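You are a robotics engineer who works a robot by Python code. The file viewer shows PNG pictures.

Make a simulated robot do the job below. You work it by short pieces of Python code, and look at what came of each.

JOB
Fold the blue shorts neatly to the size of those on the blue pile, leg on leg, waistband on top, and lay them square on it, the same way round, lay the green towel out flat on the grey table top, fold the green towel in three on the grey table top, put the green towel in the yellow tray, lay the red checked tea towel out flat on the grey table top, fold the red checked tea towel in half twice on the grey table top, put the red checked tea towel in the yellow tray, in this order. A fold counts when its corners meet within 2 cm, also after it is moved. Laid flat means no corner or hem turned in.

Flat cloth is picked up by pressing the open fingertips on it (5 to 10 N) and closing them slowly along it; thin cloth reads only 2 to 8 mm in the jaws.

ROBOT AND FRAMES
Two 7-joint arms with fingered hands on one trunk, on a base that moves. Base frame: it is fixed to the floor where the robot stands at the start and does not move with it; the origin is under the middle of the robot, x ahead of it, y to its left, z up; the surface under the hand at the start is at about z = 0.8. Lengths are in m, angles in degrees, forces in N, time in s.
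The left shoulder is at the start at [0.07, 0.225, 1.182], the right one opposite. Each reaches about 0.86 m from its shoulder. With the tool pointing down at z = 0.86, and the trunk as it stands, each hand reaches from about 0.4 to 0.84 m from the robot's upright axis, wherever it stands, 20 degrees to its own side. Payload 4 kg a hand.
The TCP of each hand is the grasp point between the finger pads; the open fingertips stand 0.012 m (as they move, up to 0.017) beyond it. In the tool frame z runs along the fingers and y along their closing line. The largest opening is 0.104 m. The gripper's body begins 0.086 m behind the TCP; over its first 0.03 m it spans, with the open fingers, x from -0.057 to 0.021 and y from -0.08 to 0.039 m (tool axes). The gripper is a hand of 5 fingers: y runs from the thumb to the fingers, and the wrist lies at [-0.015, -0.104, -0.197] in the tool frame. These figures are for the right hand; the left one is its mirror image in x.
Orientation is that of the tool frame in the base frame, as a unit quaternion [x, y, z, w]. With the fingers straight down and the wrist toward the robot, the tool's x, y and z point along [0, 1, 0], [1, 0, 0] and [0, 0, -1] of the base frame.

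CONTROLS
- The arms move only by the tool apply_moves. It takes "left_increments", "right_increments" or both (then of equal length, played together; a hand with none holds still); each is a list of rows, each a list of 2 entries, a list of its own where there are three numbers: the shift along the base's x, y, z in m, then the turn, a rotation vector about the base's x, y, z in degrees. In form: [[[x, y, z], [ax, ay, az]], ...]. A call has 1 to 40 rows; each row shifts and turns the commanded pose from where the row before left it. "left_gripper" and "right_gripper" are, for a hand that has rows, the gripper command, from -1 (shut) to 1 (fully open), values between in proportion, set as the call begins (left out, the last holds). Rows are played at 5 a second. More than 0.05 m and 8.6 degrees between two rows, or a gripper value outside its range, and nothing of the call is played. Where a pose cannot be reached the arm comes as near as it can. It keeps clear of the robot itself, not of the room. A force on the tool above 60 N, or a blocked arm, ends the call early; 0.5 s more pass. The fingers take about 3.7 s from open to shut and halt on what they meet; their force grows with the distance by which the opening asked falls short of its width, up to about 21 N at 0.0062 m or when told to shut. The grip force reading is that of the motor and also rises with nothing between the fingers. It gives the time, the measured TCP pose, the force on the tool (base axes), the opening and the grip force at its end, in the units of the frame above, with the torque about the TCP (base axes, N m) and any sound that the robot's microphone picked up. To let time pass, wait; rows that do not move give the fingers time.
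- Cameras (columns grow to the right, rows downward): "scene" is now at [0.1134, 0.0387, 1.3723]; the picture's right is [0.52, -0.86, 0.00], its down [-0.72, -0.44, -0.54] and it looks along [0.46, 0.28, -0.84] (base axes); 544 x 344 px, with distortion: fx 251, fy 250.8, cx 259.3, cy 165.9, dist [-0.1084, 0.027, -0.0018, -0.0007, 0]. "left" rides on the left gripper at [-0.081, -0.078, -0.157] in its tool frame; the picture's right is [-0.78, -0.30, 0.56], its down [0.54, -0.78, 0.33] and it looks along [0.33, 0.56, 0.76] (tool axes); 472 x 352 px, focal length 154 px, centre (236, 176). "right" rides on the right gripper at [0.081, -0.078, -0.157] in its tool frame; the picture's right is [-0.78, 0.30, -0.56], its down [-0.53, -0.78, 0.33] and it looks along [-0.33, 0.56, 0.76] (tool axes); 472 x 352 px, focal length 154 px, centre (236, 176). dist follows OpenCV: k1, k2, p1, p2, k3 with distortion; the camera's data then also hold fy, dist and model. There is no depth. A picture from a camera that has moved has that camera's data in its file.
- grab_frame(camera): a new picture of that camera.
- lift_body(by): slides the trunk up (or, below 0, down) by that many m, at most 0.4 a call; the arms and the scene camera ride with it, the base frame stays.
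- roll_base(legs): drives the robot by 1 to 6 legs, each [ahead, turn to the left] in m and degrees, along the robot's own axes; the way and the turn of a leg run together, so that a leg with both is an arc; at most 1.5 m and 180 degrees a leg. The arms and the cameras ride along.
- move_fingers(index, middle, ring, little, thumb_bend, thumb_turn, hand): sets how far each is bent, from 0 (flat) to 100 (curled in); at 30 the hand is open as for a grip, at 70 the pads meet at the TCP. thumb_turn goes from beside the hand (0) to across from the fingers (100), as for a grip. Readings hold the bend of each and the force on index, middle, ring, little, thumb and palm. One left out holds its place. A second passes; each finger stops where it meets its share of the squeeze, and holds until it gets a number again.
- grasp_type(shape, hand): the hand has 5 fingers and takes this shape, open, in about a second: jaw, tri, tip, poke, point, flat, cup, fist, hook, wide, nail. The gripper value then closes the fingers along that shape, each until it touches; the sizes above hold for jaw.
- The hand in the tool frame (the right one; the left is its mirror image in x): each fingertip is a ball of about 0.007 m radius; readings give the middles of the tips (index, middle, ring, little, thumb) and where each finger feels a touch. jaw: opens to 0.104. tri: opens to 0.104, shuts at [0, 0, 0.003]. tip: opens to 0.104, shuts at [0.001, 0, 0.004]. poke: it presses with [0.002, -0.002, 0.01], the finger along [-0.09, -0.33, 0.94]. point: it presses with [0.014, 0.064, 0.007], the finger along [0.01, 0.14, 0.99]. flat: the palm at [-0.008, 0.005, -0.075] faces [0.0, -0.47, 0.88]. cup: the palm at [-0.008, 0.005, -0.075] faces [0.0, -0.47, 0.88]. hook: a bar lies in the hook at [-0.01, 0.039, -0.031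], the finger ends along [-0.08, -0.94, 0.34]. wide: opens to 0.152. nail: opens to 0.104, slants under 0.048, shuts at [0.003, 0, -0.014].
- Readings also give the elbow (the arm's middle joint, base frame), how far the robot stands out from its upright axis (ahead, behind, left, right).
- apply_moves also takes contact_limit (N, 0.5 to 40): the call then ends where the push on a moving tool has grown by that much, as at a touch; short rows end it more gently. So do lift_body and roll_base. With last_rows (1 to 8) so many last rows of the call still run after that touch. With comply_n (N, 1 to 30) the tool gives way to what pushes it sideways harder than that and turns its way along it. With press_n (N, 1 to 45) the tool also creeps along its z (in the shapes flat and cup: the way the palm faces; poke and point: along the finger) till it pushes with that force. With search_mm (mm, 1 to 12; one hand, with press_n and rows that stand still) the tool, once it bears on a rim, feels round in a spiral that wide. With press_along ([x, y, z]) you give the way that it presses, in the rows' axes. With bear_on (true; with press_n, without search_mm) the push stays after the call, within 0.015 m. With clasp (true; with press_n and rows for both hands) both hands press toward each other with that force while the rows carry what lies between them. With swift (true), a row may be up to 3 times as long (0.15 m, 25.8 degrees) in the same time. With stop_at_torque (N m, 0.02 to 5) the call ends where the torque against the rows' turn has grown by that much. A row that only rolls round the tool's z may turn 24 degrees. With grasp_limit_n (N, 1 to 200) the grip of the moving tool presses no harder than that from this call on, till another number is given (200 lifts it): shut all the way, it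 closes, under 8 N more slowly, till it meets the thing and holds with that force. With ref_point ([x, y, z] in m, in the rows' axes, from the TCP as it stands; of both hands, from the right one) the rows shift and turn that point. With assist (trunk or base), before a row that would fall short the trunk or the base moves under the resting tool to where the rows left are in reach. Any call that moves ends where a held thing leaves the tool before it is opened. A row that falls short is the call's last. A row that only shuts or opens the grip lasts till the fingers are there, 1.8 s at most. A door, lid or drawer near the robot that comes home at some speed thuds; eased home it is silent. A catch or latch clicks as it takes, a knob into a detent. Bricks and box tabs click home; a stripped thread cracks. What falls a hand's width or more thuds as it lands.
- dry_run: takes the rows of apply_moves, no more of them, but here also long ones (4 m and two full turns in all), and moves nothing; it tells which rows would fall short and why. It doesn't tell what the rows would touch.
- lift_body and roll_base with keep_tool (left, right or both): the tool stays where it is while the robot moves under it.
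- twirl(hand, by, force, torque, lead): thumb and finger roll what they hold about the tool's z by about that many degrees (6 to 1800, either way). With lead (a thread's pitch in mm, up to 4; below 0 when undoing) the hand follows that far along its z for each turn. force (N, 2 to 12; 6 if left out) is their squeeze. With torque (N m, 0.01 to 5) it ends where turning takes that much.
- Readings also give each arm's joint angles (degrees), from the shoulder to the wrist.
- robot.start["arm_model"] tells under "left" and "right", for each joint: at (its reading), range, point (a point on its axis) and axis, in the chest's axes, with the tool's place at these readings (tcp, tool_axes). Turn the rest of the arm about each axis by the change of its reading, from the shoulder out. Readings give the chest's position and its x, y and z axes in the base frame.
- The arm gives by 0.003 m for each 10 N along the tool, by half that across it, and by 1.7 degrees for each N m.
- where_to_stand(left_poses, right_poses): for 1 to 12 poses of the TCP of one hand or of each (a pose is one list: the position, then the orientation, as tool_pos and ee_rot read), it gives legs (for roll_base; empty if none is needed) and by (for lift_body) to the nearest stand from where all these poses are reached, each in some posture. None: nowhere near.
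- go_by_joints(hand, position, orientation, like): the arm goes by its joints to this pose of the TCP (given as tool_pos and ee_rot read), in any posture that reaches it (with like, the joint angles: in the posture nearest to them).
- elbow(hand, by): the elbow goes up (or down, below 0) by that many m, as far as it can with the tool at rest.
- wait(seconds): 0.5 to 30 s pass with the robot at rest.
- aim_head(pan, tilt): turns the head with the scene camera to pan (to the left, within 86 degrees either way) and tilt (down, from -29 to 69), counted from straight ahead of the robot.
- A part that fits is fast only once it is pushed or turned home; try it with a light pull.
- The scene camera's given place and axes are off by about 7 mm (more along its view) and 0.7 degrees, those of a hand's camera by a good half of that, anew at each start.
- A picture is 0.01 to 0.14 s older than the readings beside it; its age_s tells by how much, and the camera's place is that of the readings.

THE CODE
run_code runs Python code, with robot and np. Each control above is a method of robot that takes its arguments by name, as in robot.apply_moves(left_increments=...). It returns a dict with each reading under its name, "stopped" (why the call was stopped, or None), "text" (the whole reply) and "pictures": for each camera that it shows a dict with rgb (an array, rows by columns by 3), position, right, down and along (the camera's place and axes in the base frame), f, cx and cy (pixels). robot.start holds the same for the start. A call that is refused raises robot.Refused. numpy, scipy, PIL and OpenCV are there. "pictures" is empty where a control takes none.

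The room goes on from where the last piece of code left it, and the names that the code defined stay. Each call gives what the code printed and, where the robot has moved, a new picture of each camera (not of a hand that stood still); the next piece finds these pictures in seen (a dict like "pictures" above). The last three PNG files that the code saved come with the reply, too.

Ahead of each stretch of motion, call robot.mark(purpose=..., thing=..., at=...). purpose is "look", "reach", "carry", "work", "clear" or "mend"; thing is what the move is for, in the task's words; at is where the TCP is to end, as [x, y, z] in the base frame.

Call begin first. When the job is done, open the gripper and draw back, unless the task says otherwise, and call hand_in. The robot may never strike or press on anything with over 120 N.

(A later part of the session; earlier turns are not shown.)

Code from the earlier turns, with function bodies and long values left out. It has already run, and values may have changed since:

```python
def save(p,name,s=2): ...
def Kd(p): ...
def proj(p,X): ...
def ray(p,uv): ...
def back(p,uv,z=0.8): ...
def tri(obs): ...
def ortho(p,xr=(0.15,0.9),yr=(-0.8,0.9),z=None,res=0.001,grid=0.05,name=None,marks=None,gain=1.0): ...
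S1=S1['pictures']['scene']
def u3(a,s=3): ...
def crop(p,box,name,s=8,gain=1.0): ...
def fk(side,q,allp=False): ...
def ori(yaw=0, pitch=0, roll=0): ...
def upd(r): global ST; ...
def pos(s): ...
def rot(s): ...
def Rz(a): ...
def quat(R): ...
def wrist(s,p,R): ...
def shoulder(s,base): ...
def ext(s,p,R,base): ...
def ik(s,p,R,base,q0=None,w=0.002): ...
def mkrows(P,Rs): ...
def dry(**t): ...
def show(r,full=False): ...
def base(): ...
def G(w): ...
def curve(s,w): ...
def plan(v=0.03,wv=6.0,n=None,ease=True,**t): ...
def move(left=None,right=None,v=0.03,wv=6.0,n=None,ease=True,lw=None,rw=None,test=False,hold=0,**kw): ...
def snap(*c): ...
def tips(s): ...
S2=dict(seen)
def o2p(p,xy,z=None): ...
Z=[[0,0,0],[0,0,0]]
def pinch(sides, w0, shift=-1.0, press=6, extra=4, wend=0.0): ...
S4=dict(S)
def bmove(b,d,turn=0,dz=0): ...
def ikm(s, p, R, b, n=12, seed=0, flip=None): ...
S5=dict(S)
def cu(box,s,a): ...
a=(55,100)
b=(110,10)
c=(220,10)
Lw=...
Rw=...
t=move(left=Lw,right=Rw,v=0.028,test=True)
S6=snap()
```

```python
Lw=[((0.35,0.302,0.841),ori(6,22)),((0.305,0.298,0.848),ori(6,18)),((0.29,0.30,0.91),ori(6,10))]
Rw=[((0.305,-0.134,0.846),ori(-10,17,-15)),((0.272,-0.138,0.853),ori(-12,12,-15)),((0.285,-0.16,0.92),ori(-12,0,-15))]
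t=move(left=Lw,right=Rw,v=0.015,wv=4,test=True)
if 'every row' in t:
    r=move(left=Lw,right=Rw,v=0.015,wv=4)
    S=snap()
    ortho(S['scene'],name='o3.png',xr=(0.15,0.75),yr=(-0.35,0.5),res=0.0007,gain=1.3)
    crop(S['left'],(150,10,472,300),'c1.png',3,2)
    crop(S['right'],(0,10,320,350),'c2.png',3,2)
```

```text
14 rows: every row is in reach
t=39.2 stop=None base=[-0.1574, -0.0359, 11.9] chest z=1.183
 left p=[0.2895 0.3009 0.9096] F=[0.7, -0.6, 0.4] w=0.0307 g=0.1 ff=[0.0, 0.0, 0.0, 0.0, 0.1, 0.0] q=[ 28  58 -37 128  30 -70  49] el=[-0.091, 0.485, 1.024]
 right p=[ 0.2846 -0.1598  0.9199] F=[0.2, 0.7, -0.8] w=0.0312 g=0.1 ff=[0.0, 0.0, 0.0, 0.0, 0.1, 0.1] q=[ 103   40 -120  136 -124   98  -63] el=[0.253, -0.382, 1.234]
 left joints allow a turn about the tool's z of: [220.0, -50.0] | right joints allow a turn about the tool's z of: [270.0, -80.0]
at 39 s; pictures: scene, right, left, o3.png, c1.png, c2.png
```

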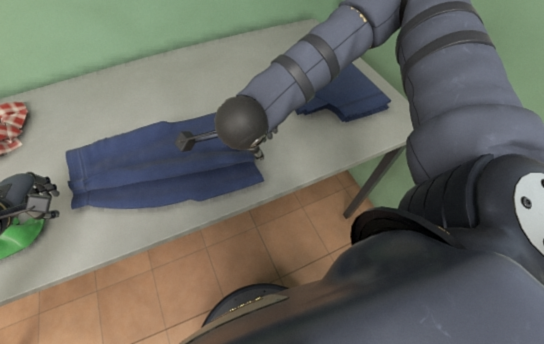

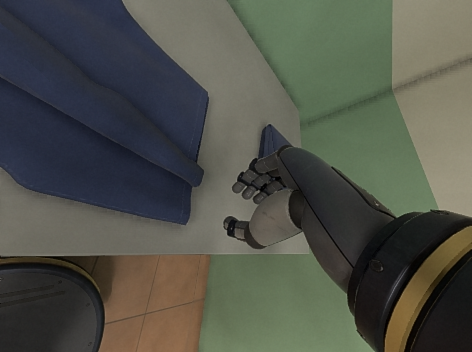

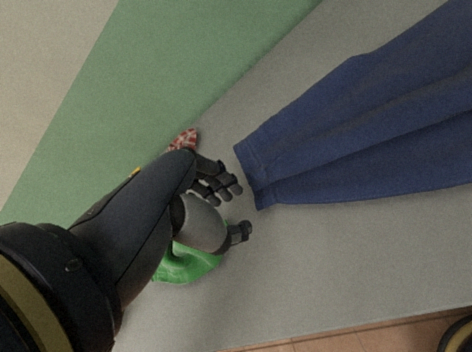

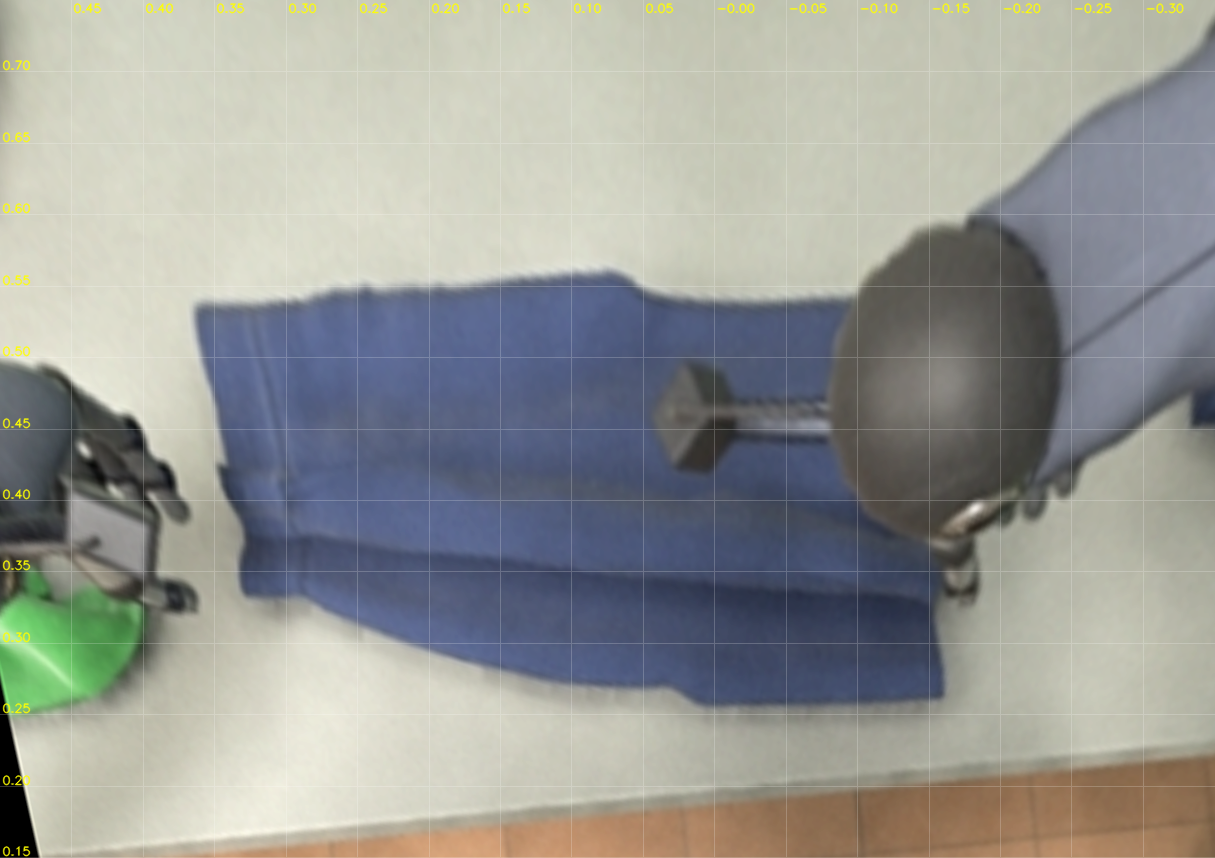

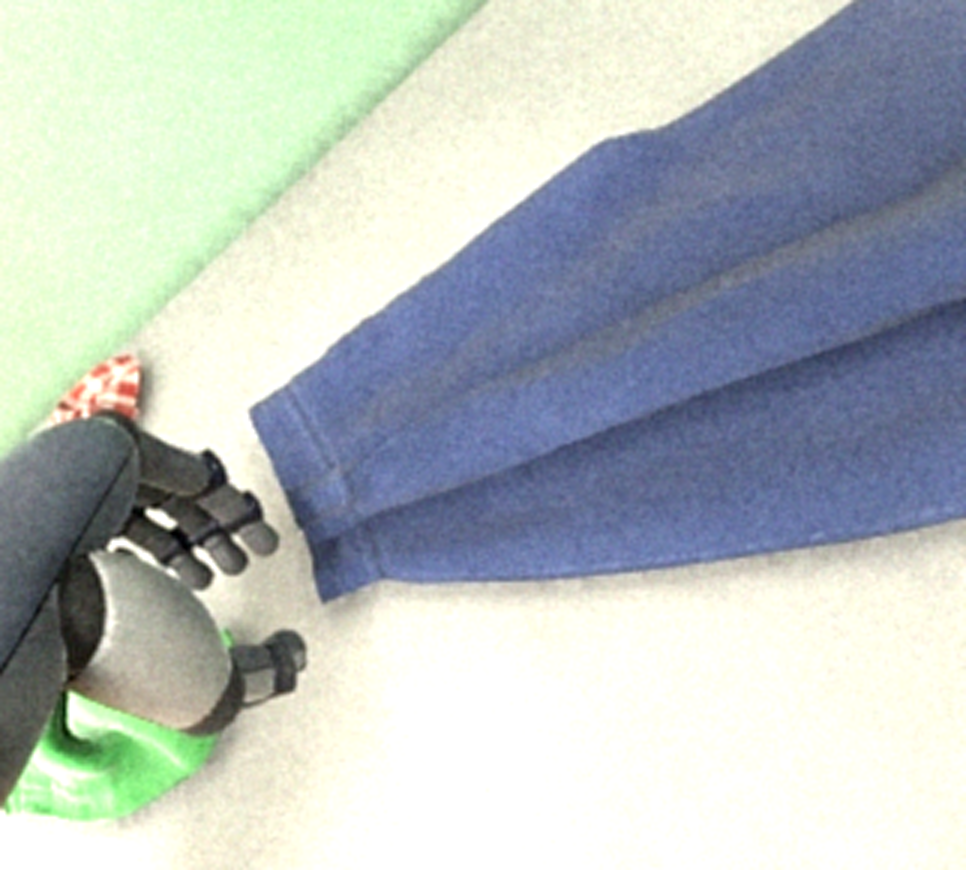

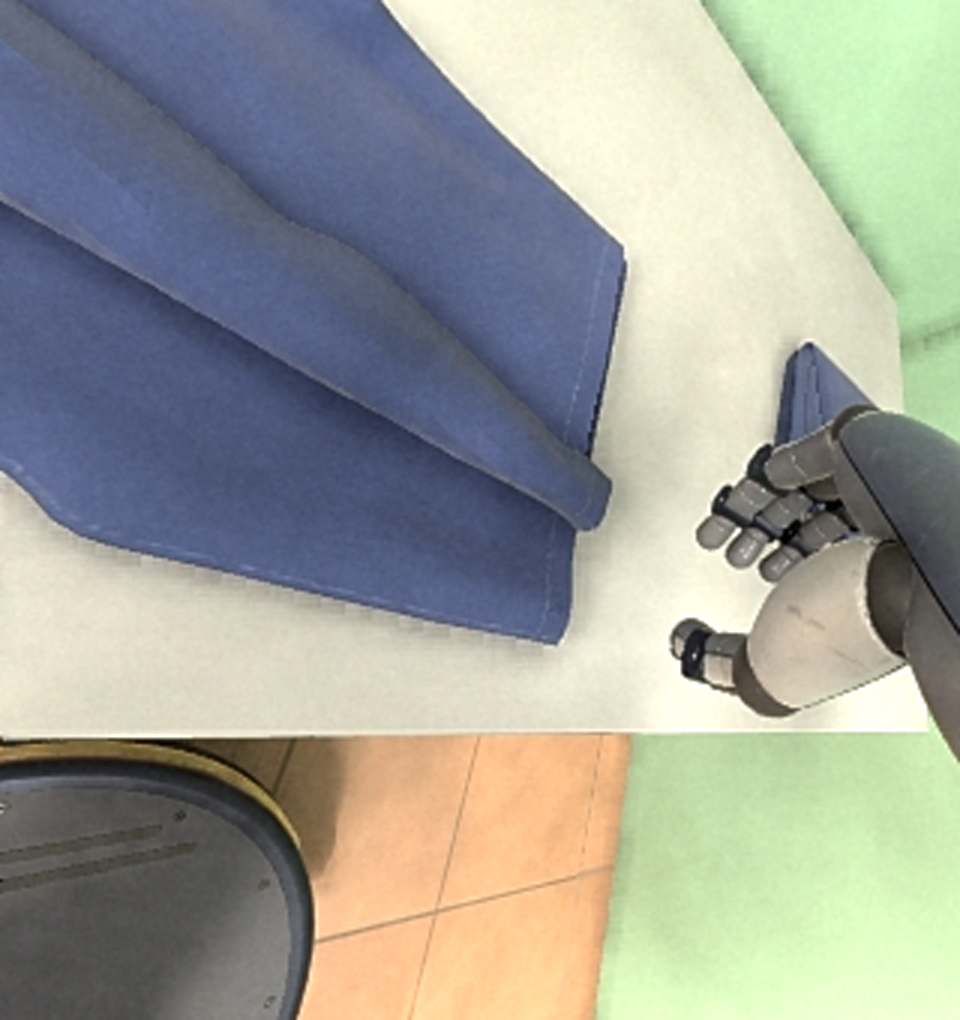

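```python
robot.mark(purpose='mend',thing='blue shorts',at=[0.23,0.07,0.88])
O=ori(4,-15)
Lw=[((0.36,0.16,0.915),ori(4,-8)),((0.385,0.085,0.88),O),((0.38,0.082,0.846),O)]
Lw2=[((0.31,0.075,0.845),O),((0.26,0.07,0.85),O),((0.225,0.066,0.868),O)]
t=move(left=Lw+Lw2,test=True)
if 'every row' in t:
    r=move(left=Lw,v=0.022,lw=0.104)
    S=snap('left'); crop(S['left'],(100,30,400,330),'c1.png',3,2); print(tips('left'))
    r=move(left=Lw2,v=0.012)
    S=snap()
    ortho(S['scene'],name='o3.png',xr=(0.15,0.75),yr=(-0.35,0.5),res=0.0007,gain=1.3)
    crop(S['right'],(0,10,320,350),'c2.png',3,2)
```

```text
17 rows: every row is in reach
t=42.6 stop=None base=[-0.1574, -0.0358, 11.9] chest z=1.181
 left p=[0.3801 0.0813 0.8451] F=[1.6, 0.3, 1.5] w=0.0962 g=0.0 ff=[0.0, 0.0, 0.0, 0.1, 0.1, 0.0] q=[ 53  13 -60  88  35 -91  50] el=[0.116, 0.308, 0.995]
 right p=[ 0.2844 -0.1599  0.9197] F=[0.1, 0.0, -0.7] w=0.0312 g=0.1 ff=[0.0, 0.0, 0.0, 0.1, 0.0, 0.0] q=[ 104   40 -120  136 -124   98  -63] el=[0.253, -0.382, 1.233]
 left joints allow a turn about the tool's z of: [110.0, -100.0]
[[0.4364 0.0791 0.8277]
 [0.4356 0.0956 0.826 ]
 [0.4347 0.1126 0.83  ]
 [0.4373 0.1284 0.8508]
 [0.3232 0.0773 0.8585]]
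t=47.4 stop=None base=[-0.1574, -0.0358, 11.9] chest z=1.181
 left p=[0.2256 0.0659 0.869 ] F=[-0.2, 1.5, 0.0] w=0.0962 g=0.1 ff=[0.0, 0.0, 0.2, 0.1, 0.1, 0.1] q=[  46   21  -64  122   34 -108   68] el=[0.071, 0.345, 0.967]
 right p=[ 0.2845 -0.1599  0.9199] F=[0.1, 0.0, -0.7] w=0.0312 g=0.1 ff=[0.1, 0.1, 0.0, 0.0, 0.0, 0.1] q=[ 104   40 -120  136 -124   98  -63] el=[0.253, -0.382, 1.233]
 left joints allow a turn about the tool's z of: [240.0, -120.0]
at 49 s; pictures: scene, left, c1.png, o3.png, c2.png
```

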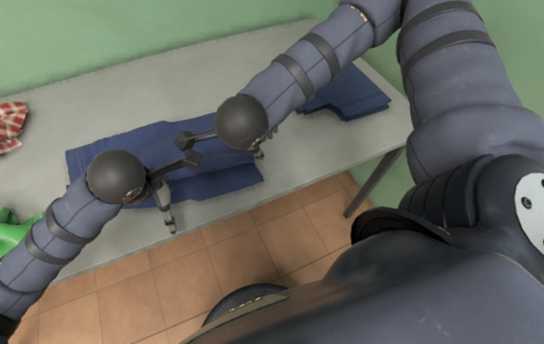

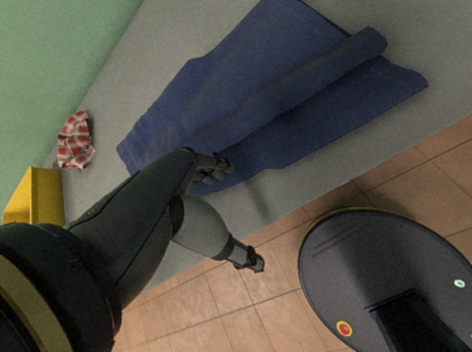

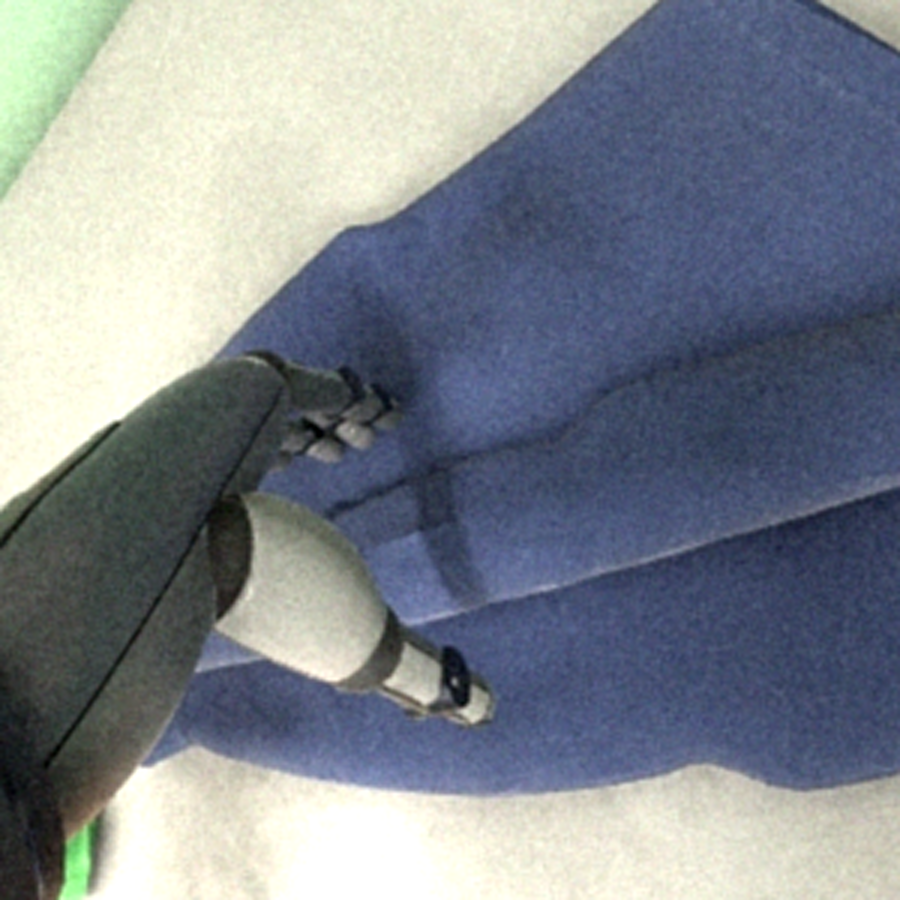

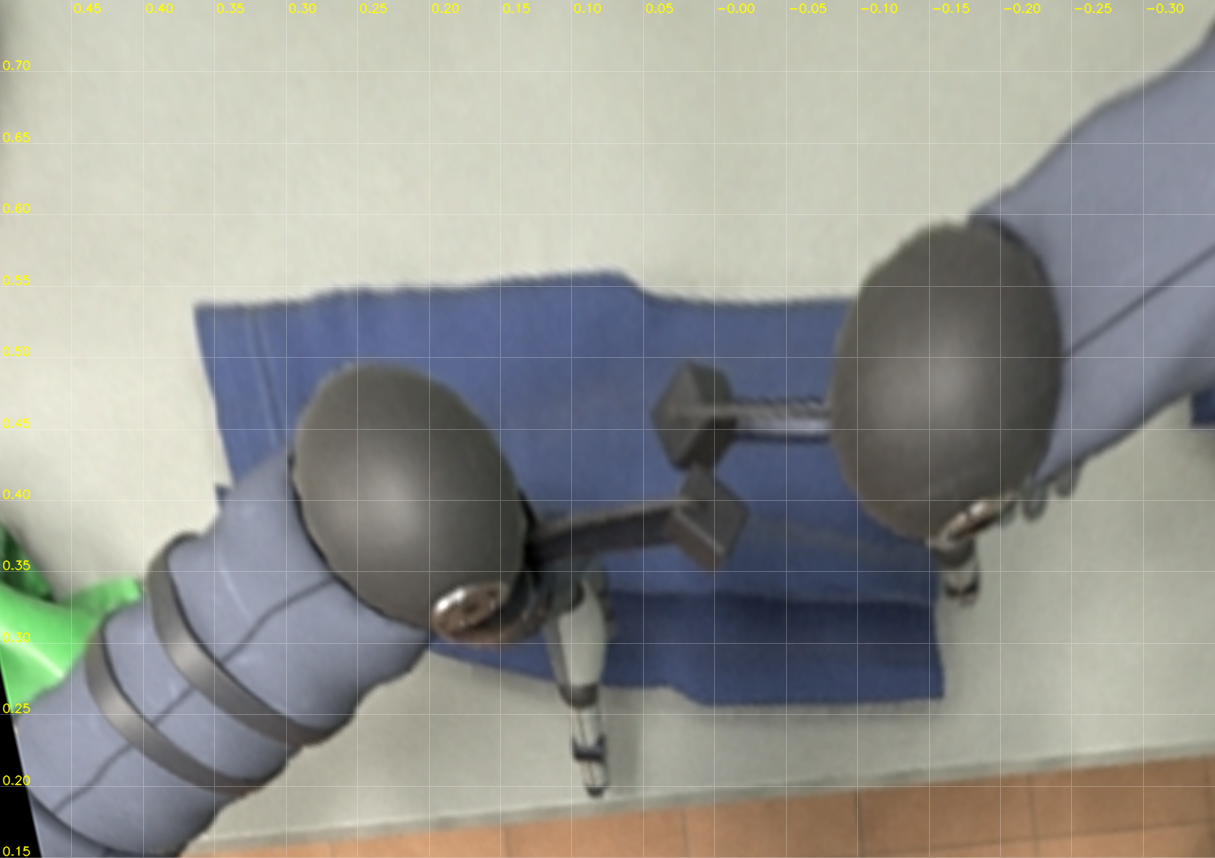

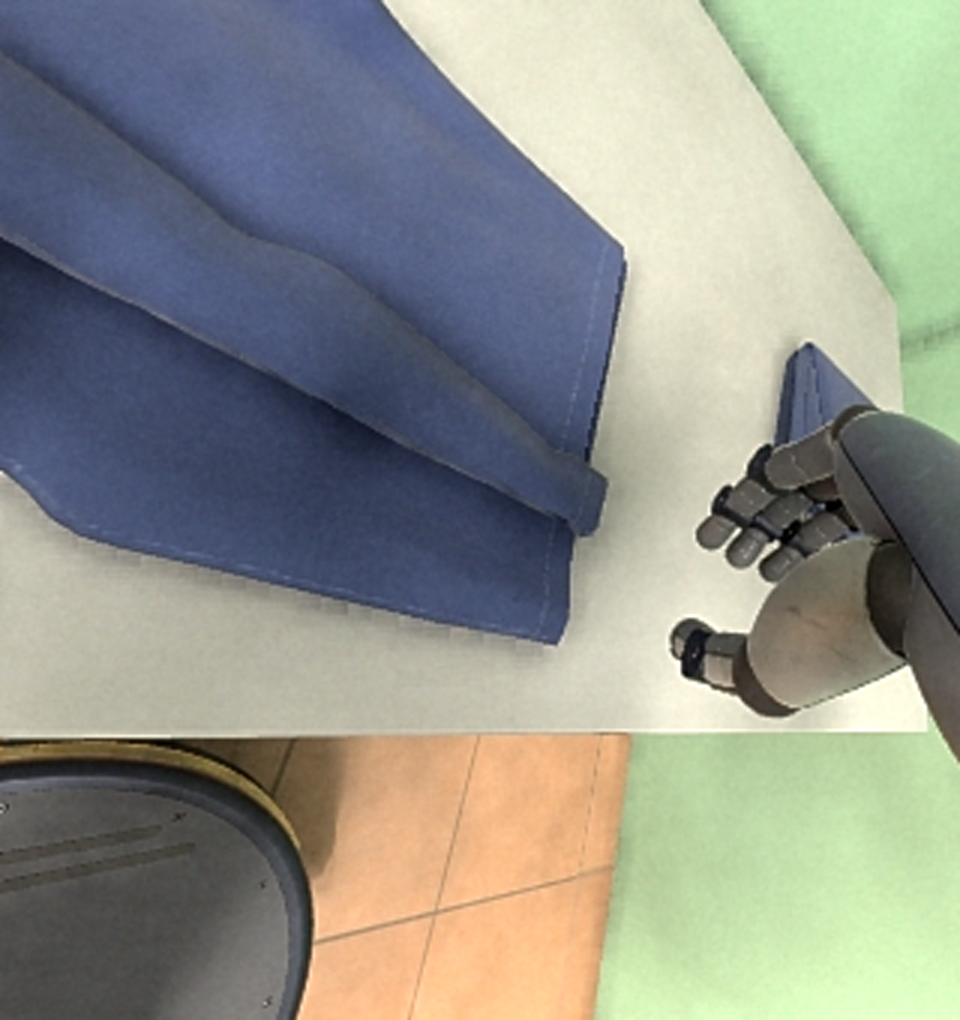

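```python
S7=snap()
crop(S7['left'],(100,0,472,230),'c1.png',4,2.2)
ortho(S7['left'],name='o1.png',xr=(0.2,0.6),yr=(-0.25,0.4),z=0.825,res=0.0006,gain=2)
ortho(S7['right'],name='o2.png',xr=(0.2,0.6),yr=(-0.25,0.4),z=0.825,res=0.0006,gain=2)
```

```text
at 52 s; pictures: c1.png, o1.png, o2.png
```

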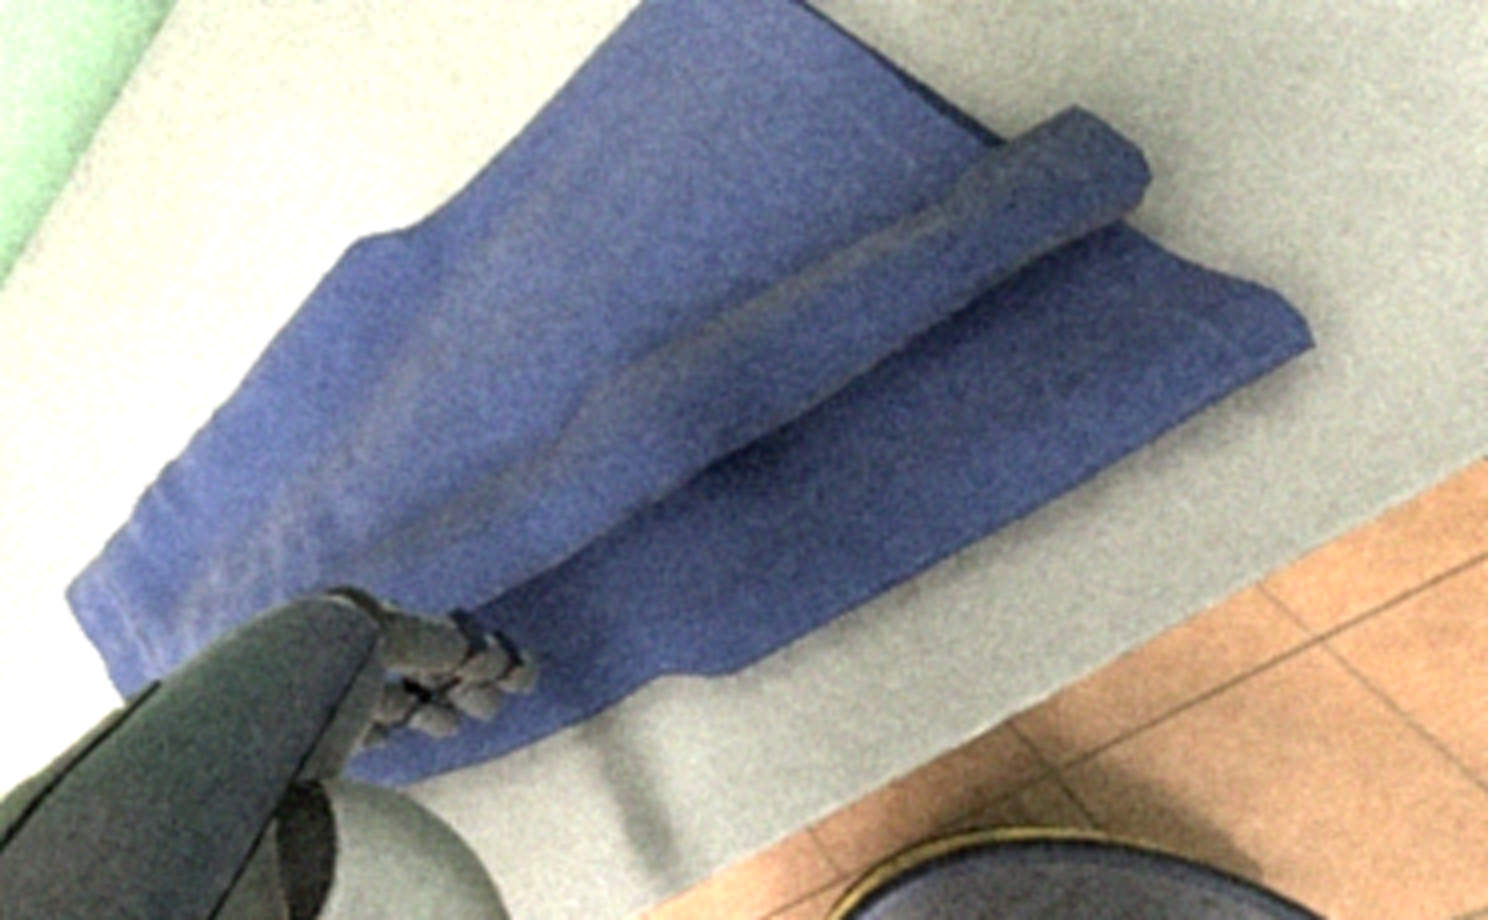

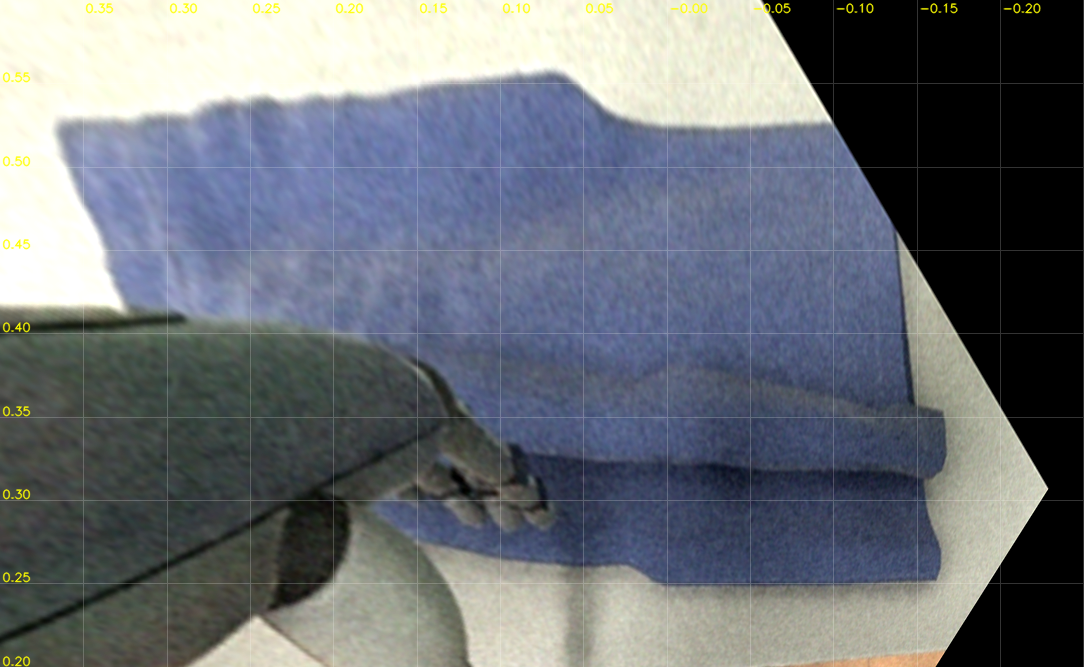

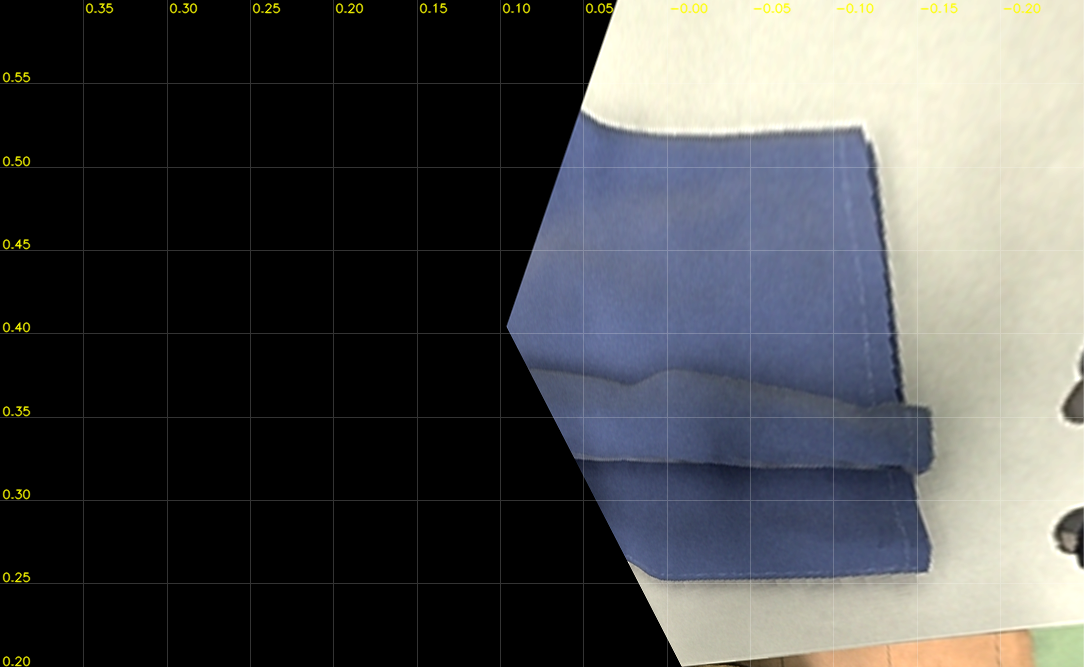

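```python
robot.mark(purpose='mend',thing='blue shorts',at=[0.21,0.2,0.86])
def tcp_for(s,tip,R,w=0.096):
    return np.array(tip)-R@np.array([0.003 if s=='left' else -0.003,w/2+0.007,0.004])
OL=ori(-6,-15);OR=ori(0,-15)
tl=lambda x,y,z:(tcp_for('left',(x,y,z),OL),OL)
tr=lambda x,y,z:(tcp_for('right',(x,y,z),OR),OR)
Lw=[((0.29,0.17,0.91),ori(0,-15)),tl(0.415,0.205,0.865),tl(0.414,0.205,0.820)]
Rw=[((0.32,-0.11,0.92),ori(-5,-8,-6)),tr(0.388,-0.06,0.865),tr(0.386,-0.06,0.820)]
Lw2=[tl(0.345,0.205,0.8195),tl(0.305,0.205,0.824),tl(0.275,0.205,0.84)]
Rw2=[tr(0.315,-0.065,0.8195),tr(0.27,-0.068,0.824),tr(0.24,-0.07,0.84)]
t=move(left=Lw+Lw2,right=Rw+Rw2,test=True)
if 'every row' in t:
    r=move(left=Lw,right=Rw,v=0.016,rw=0.096)
    S=snap(); crop(S['left'],(130,80,400,300),'c1.png',4,2); crop(S['right'],(70,80,340,300),'c2.png',4,2); print(tips('left'),tips('right'))
```

```text
16 rows: every row is in reach
t=57.1 stop=None base=[-0.1574, -0.0358, 11.9] chest z=1.181
 left p=[0.362  0.208  0.8376] F=[-0.1, 1.1, -0.5] w=0.0962 g=0.0 ff=[0.0, 0.0, 0.2, 0.0, 0.0, 0.0] q=[ 52  32 -57  94  47 -82  32] el=[0.061, 0.403, 1.01]
 right p=[ 0.3346 -0.057   0.838 ] F=[-0.3, -0.5, 0.3] w=0.0967 g=0.1 ff=[0.0, 0.1, 0.1, 0.0, 0.1, 0.0] q=[  92   35 -115  112 -122   69  -81] el=[0.268, -0.356, 1.18]
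 left joints allow a turn about the tool's z of: [110.0, -140.0] | right joints allow a turn about the tool's z of: [290.0, -50.0]
[[0.417  0.196  0.8202]
 [0.4191 0.2124 0.8184]
 [0.4215 0.2294 0.8226]
 [0.4265 0.2445 0.843 ]
 [0.3053 0.2139 0.8511]] [[ 0.3865 -0.0513  0.8194]
 [ 0.3873 -0.0675  0.82  ]
 [ 0.3878 -0.0843  0.8224]
 [ 0.3915 -0.0995  0.8413]
 [ 0.2799 -0.0568  0.8501]]
at 59 s; pictures: scene, right, left, c1.png, c2.png
```

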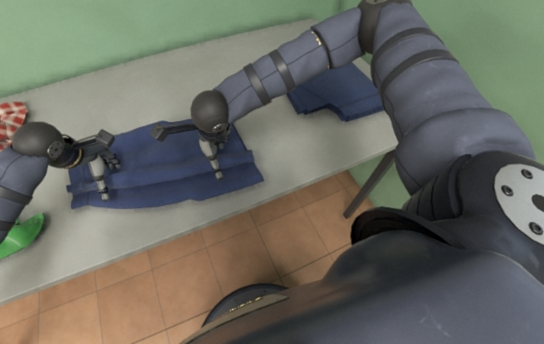

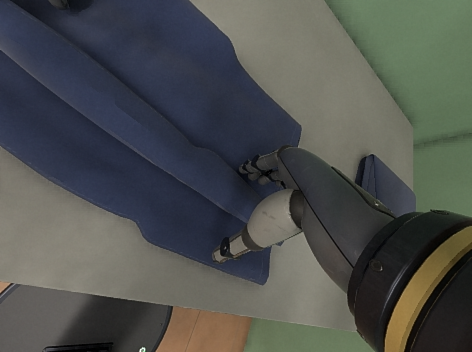

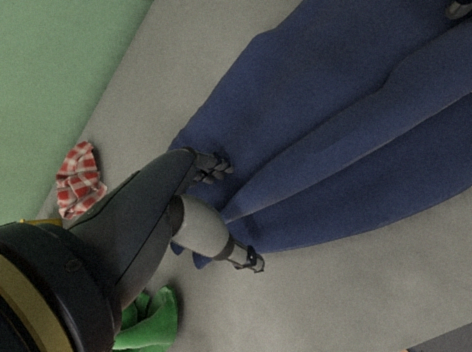

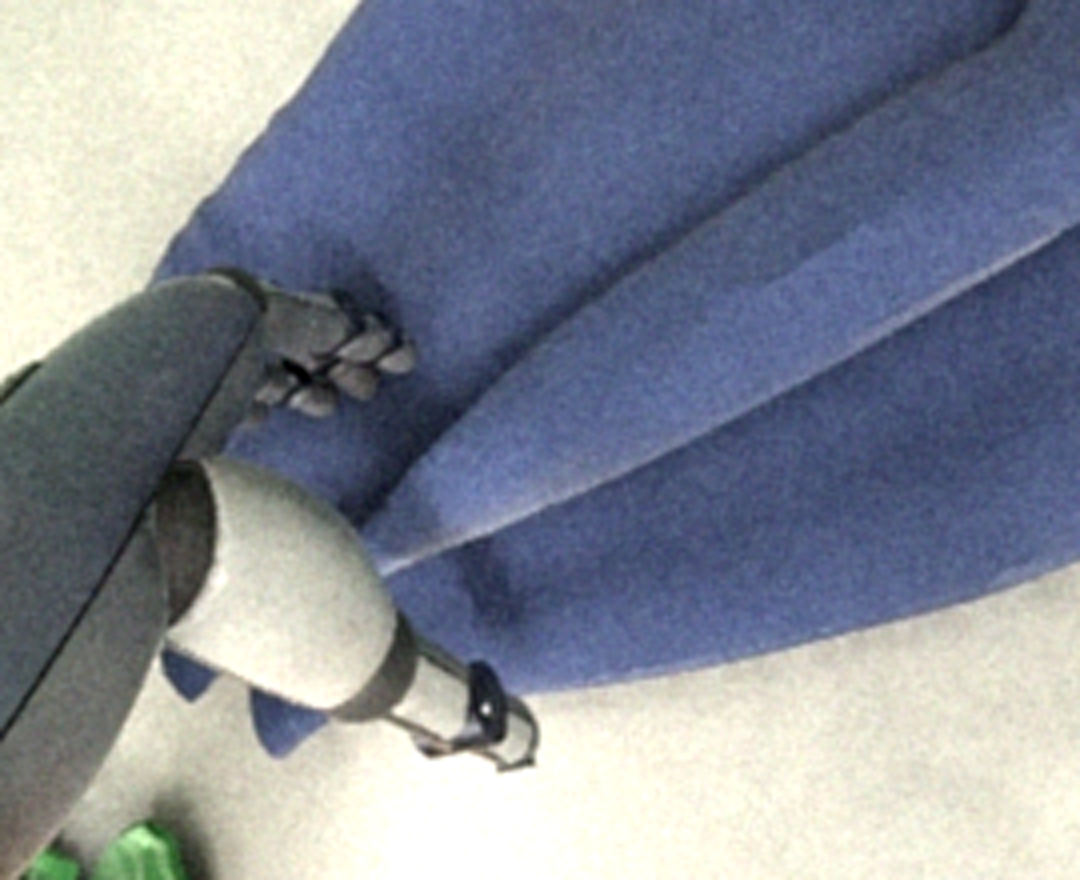

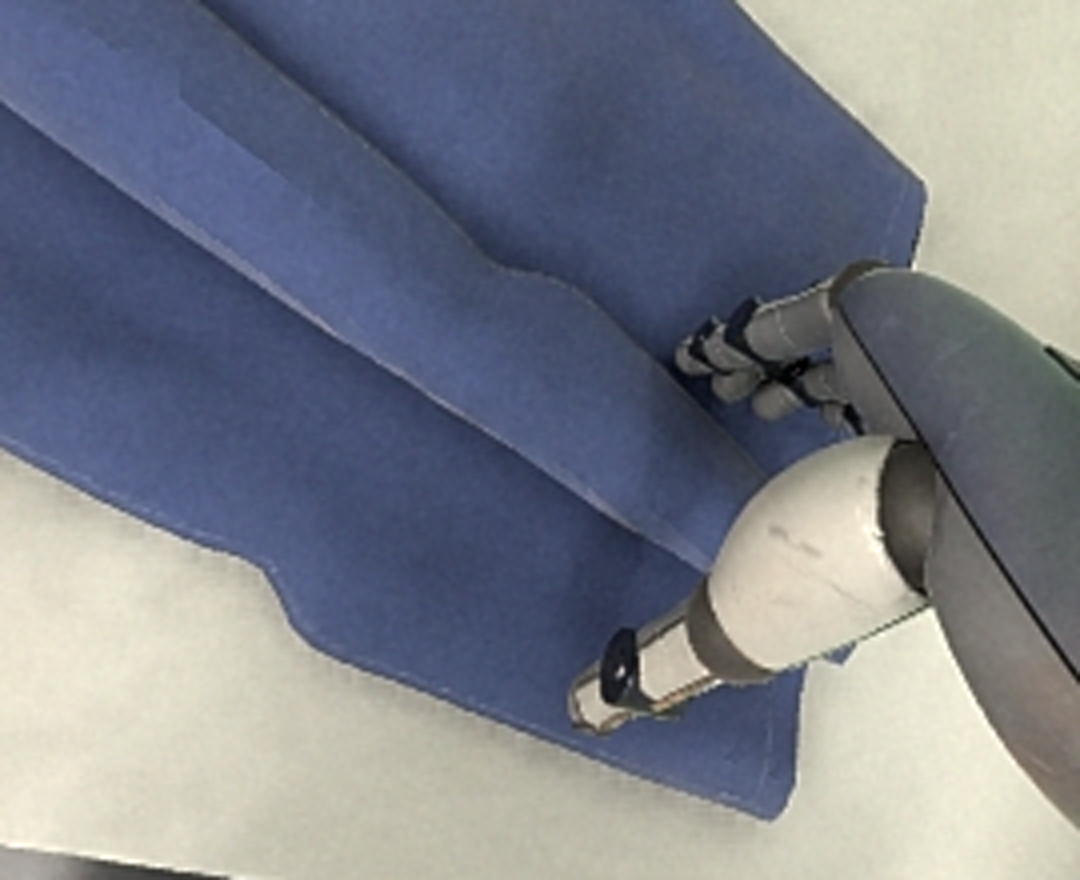

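```python
Lw2=[tl(0.37,0.205,0.824),tl(0.315,0.205,0.828),tl(0.275,0.205,0.84),tl(0.26,0.215,0.885)]
Rw2=[tr(0.335,-0.063,0.823),tr(0.28,-0.068,0.827),tr(0.24,-0.07,0.84),tr(0.25,-0.085,0.885)]
t=move(left=Lw2,right=Rw2,v=0.012,test=True)
if 'every row' in t:
    r=move(left=Lw2,right=Rw2,v=0.012)
    S=snap()
    ortho(S['scene'],name='o3.png',xr=(0.15,0.75),yr=(-0.35,0.5),res=0.0007,gain=1.3)
    crop(S['left'],(100,0,472,250),'c1.png',3,2); crop(S['right'],(0,0,340,250),'c2.png',3,2)
```

```text
19 rows: every row is in reach
t=65.4 stop=None base=[-0.1574, -0.0358, 11.9] chest z=1.182
 left p=[0.2084 0.2172 0.9034] F=[0.4, 0.8, 1.0] w=0.0962 g=0.0 ff=[0.0, 0.0, 0.0, 0.0, 0.0, 0.0] q=[ 44  50 -50 131  53 -93  46] el=[-0.025, 0.471, 1.032]
 right p=[ 0.1968 -0.0824  0.9032] F=[-0.6, 0.3, 0.0] w=0.0967 g=0.1 ff=[0.0, 0.0, 0.0, 0.0, 0.0, 0.0] q=[  96   39 -112  142 -121   85  -61] el=[0.259, -0.377, 1.203]
 left joints allow a turn about the tool's z of: [220.0, -110.0] | right joints allow a turn about the tool's z of: [280.0, -70.0]
at 67 s; pictures: scene, right, left, o3.png, c1.png, c2.png
```

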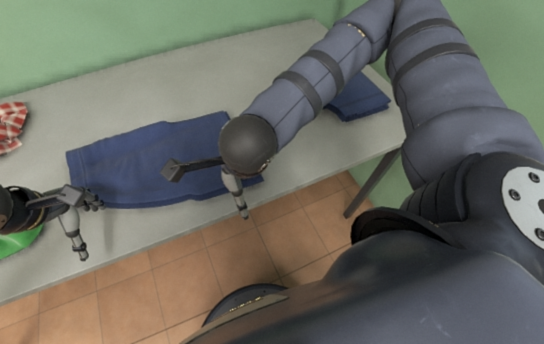

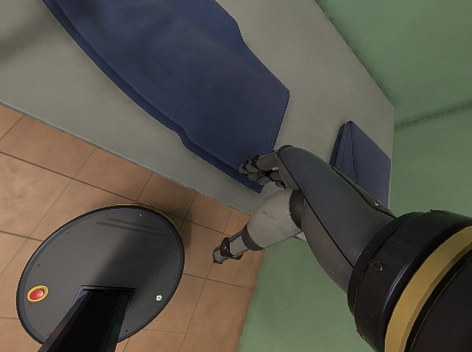

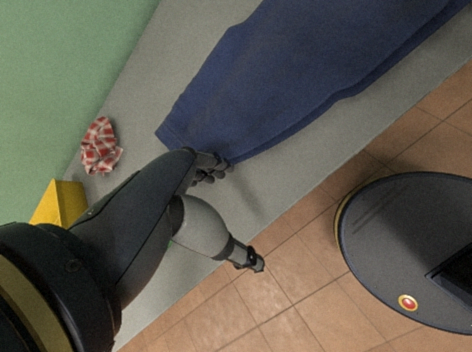

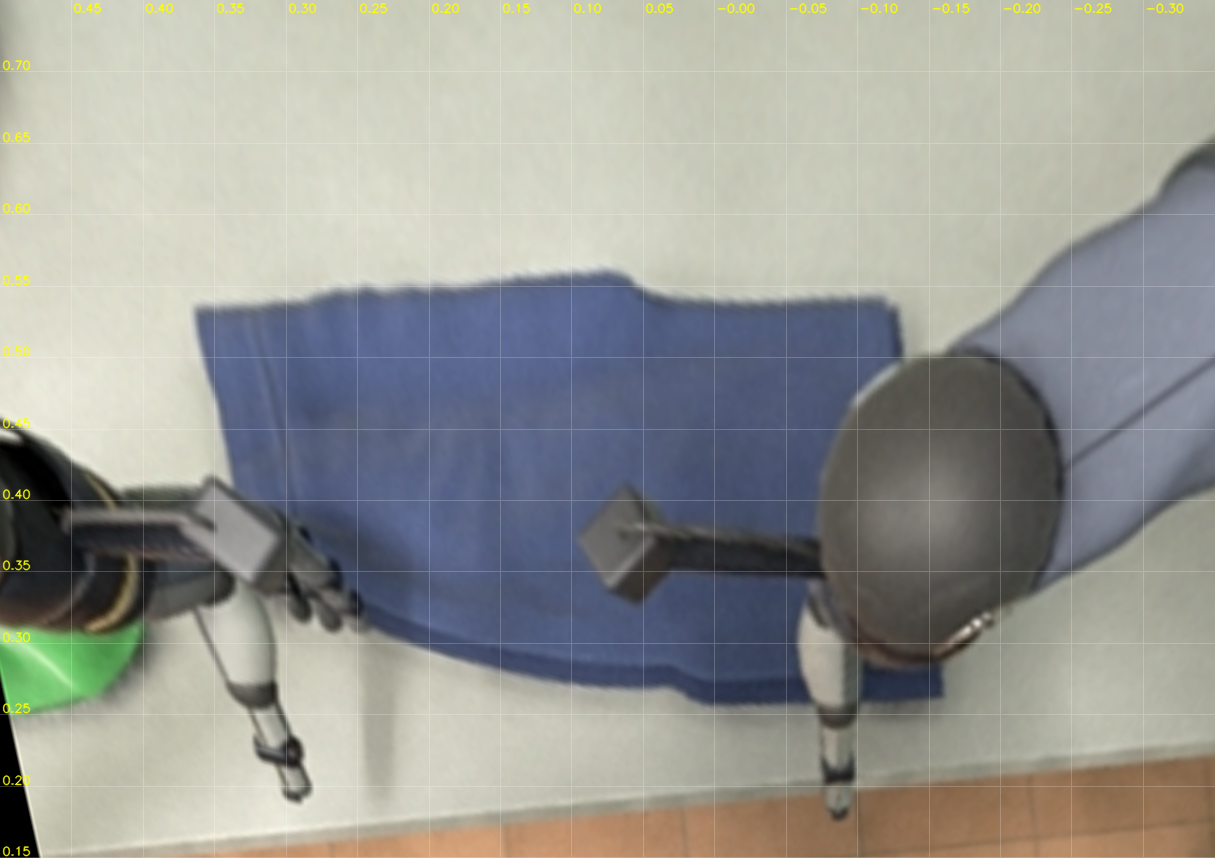

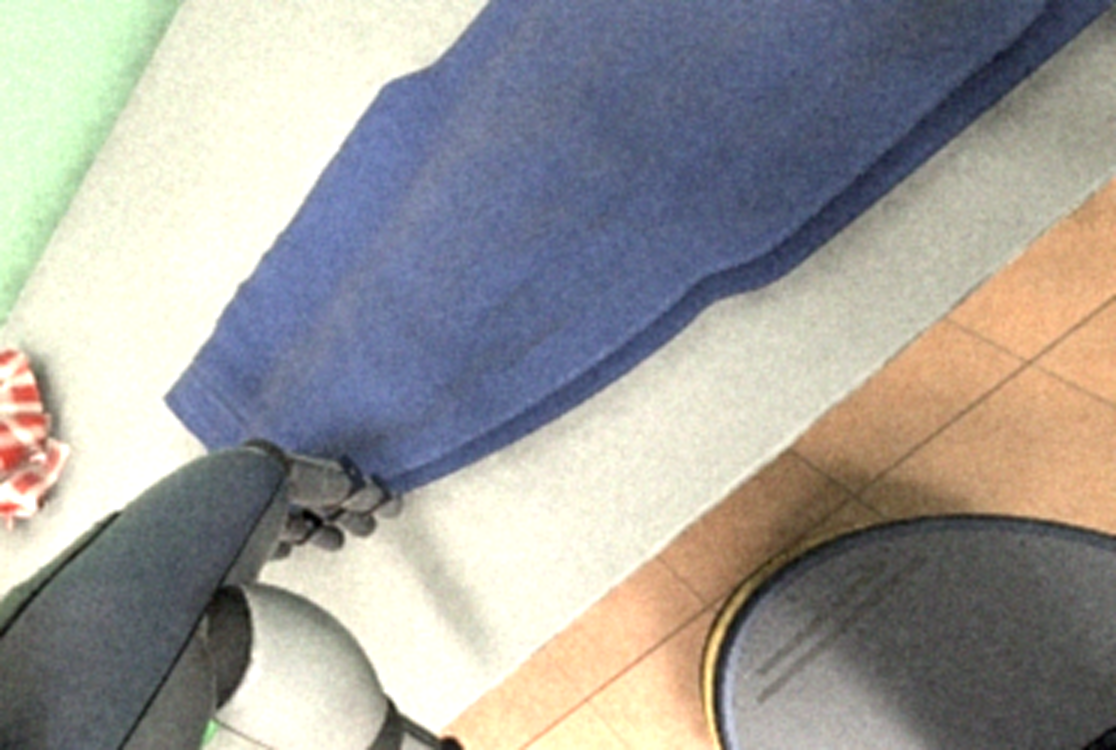

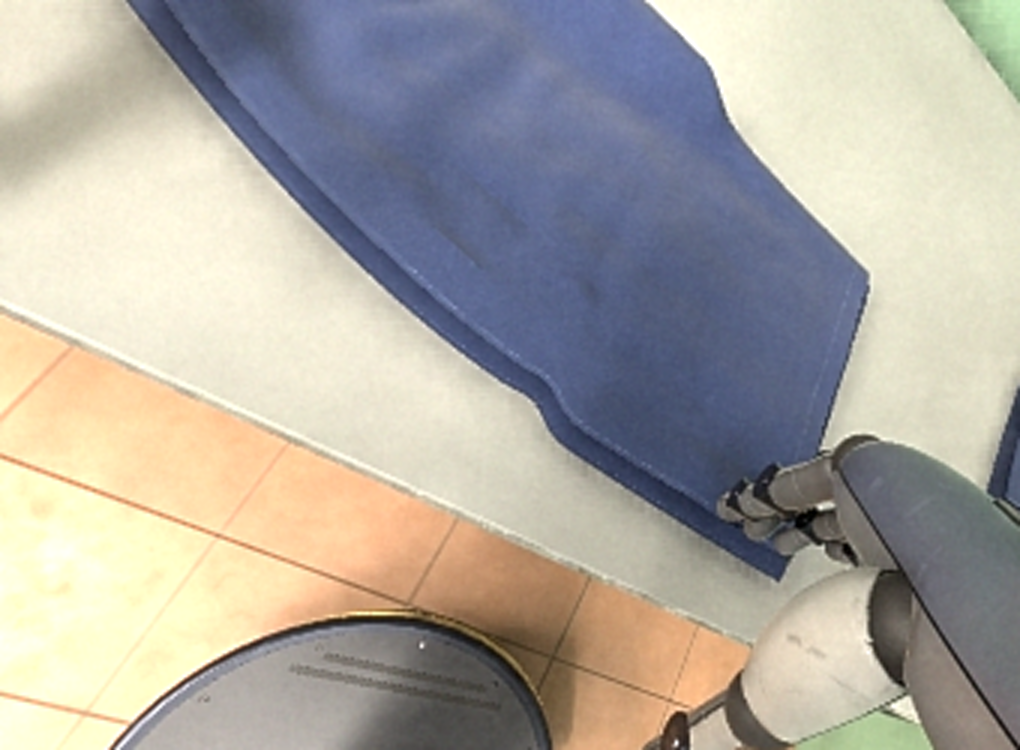

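```python
S8=dict(S)
ortho(S4['scene'],name='o1.png',xr=(0.3,0.75),yr=(-0.75,-0.25),z=0.833,res=0.0005,gain=1.8)
ortho(S1,name='o2.png',xr=(0.3,0.75),yr=(-0.75,-0.25),z=0.833,res=0.0005,gain=1.8)
ortho(S2['right'],name='o3.png',xr=(0.3,0.75),yr=(-0.75,-0.25),z=0.833,res=0.0005,gain=2)
```

```text
at 67 s; pictures: o1.png, o2.png, o3.png
```

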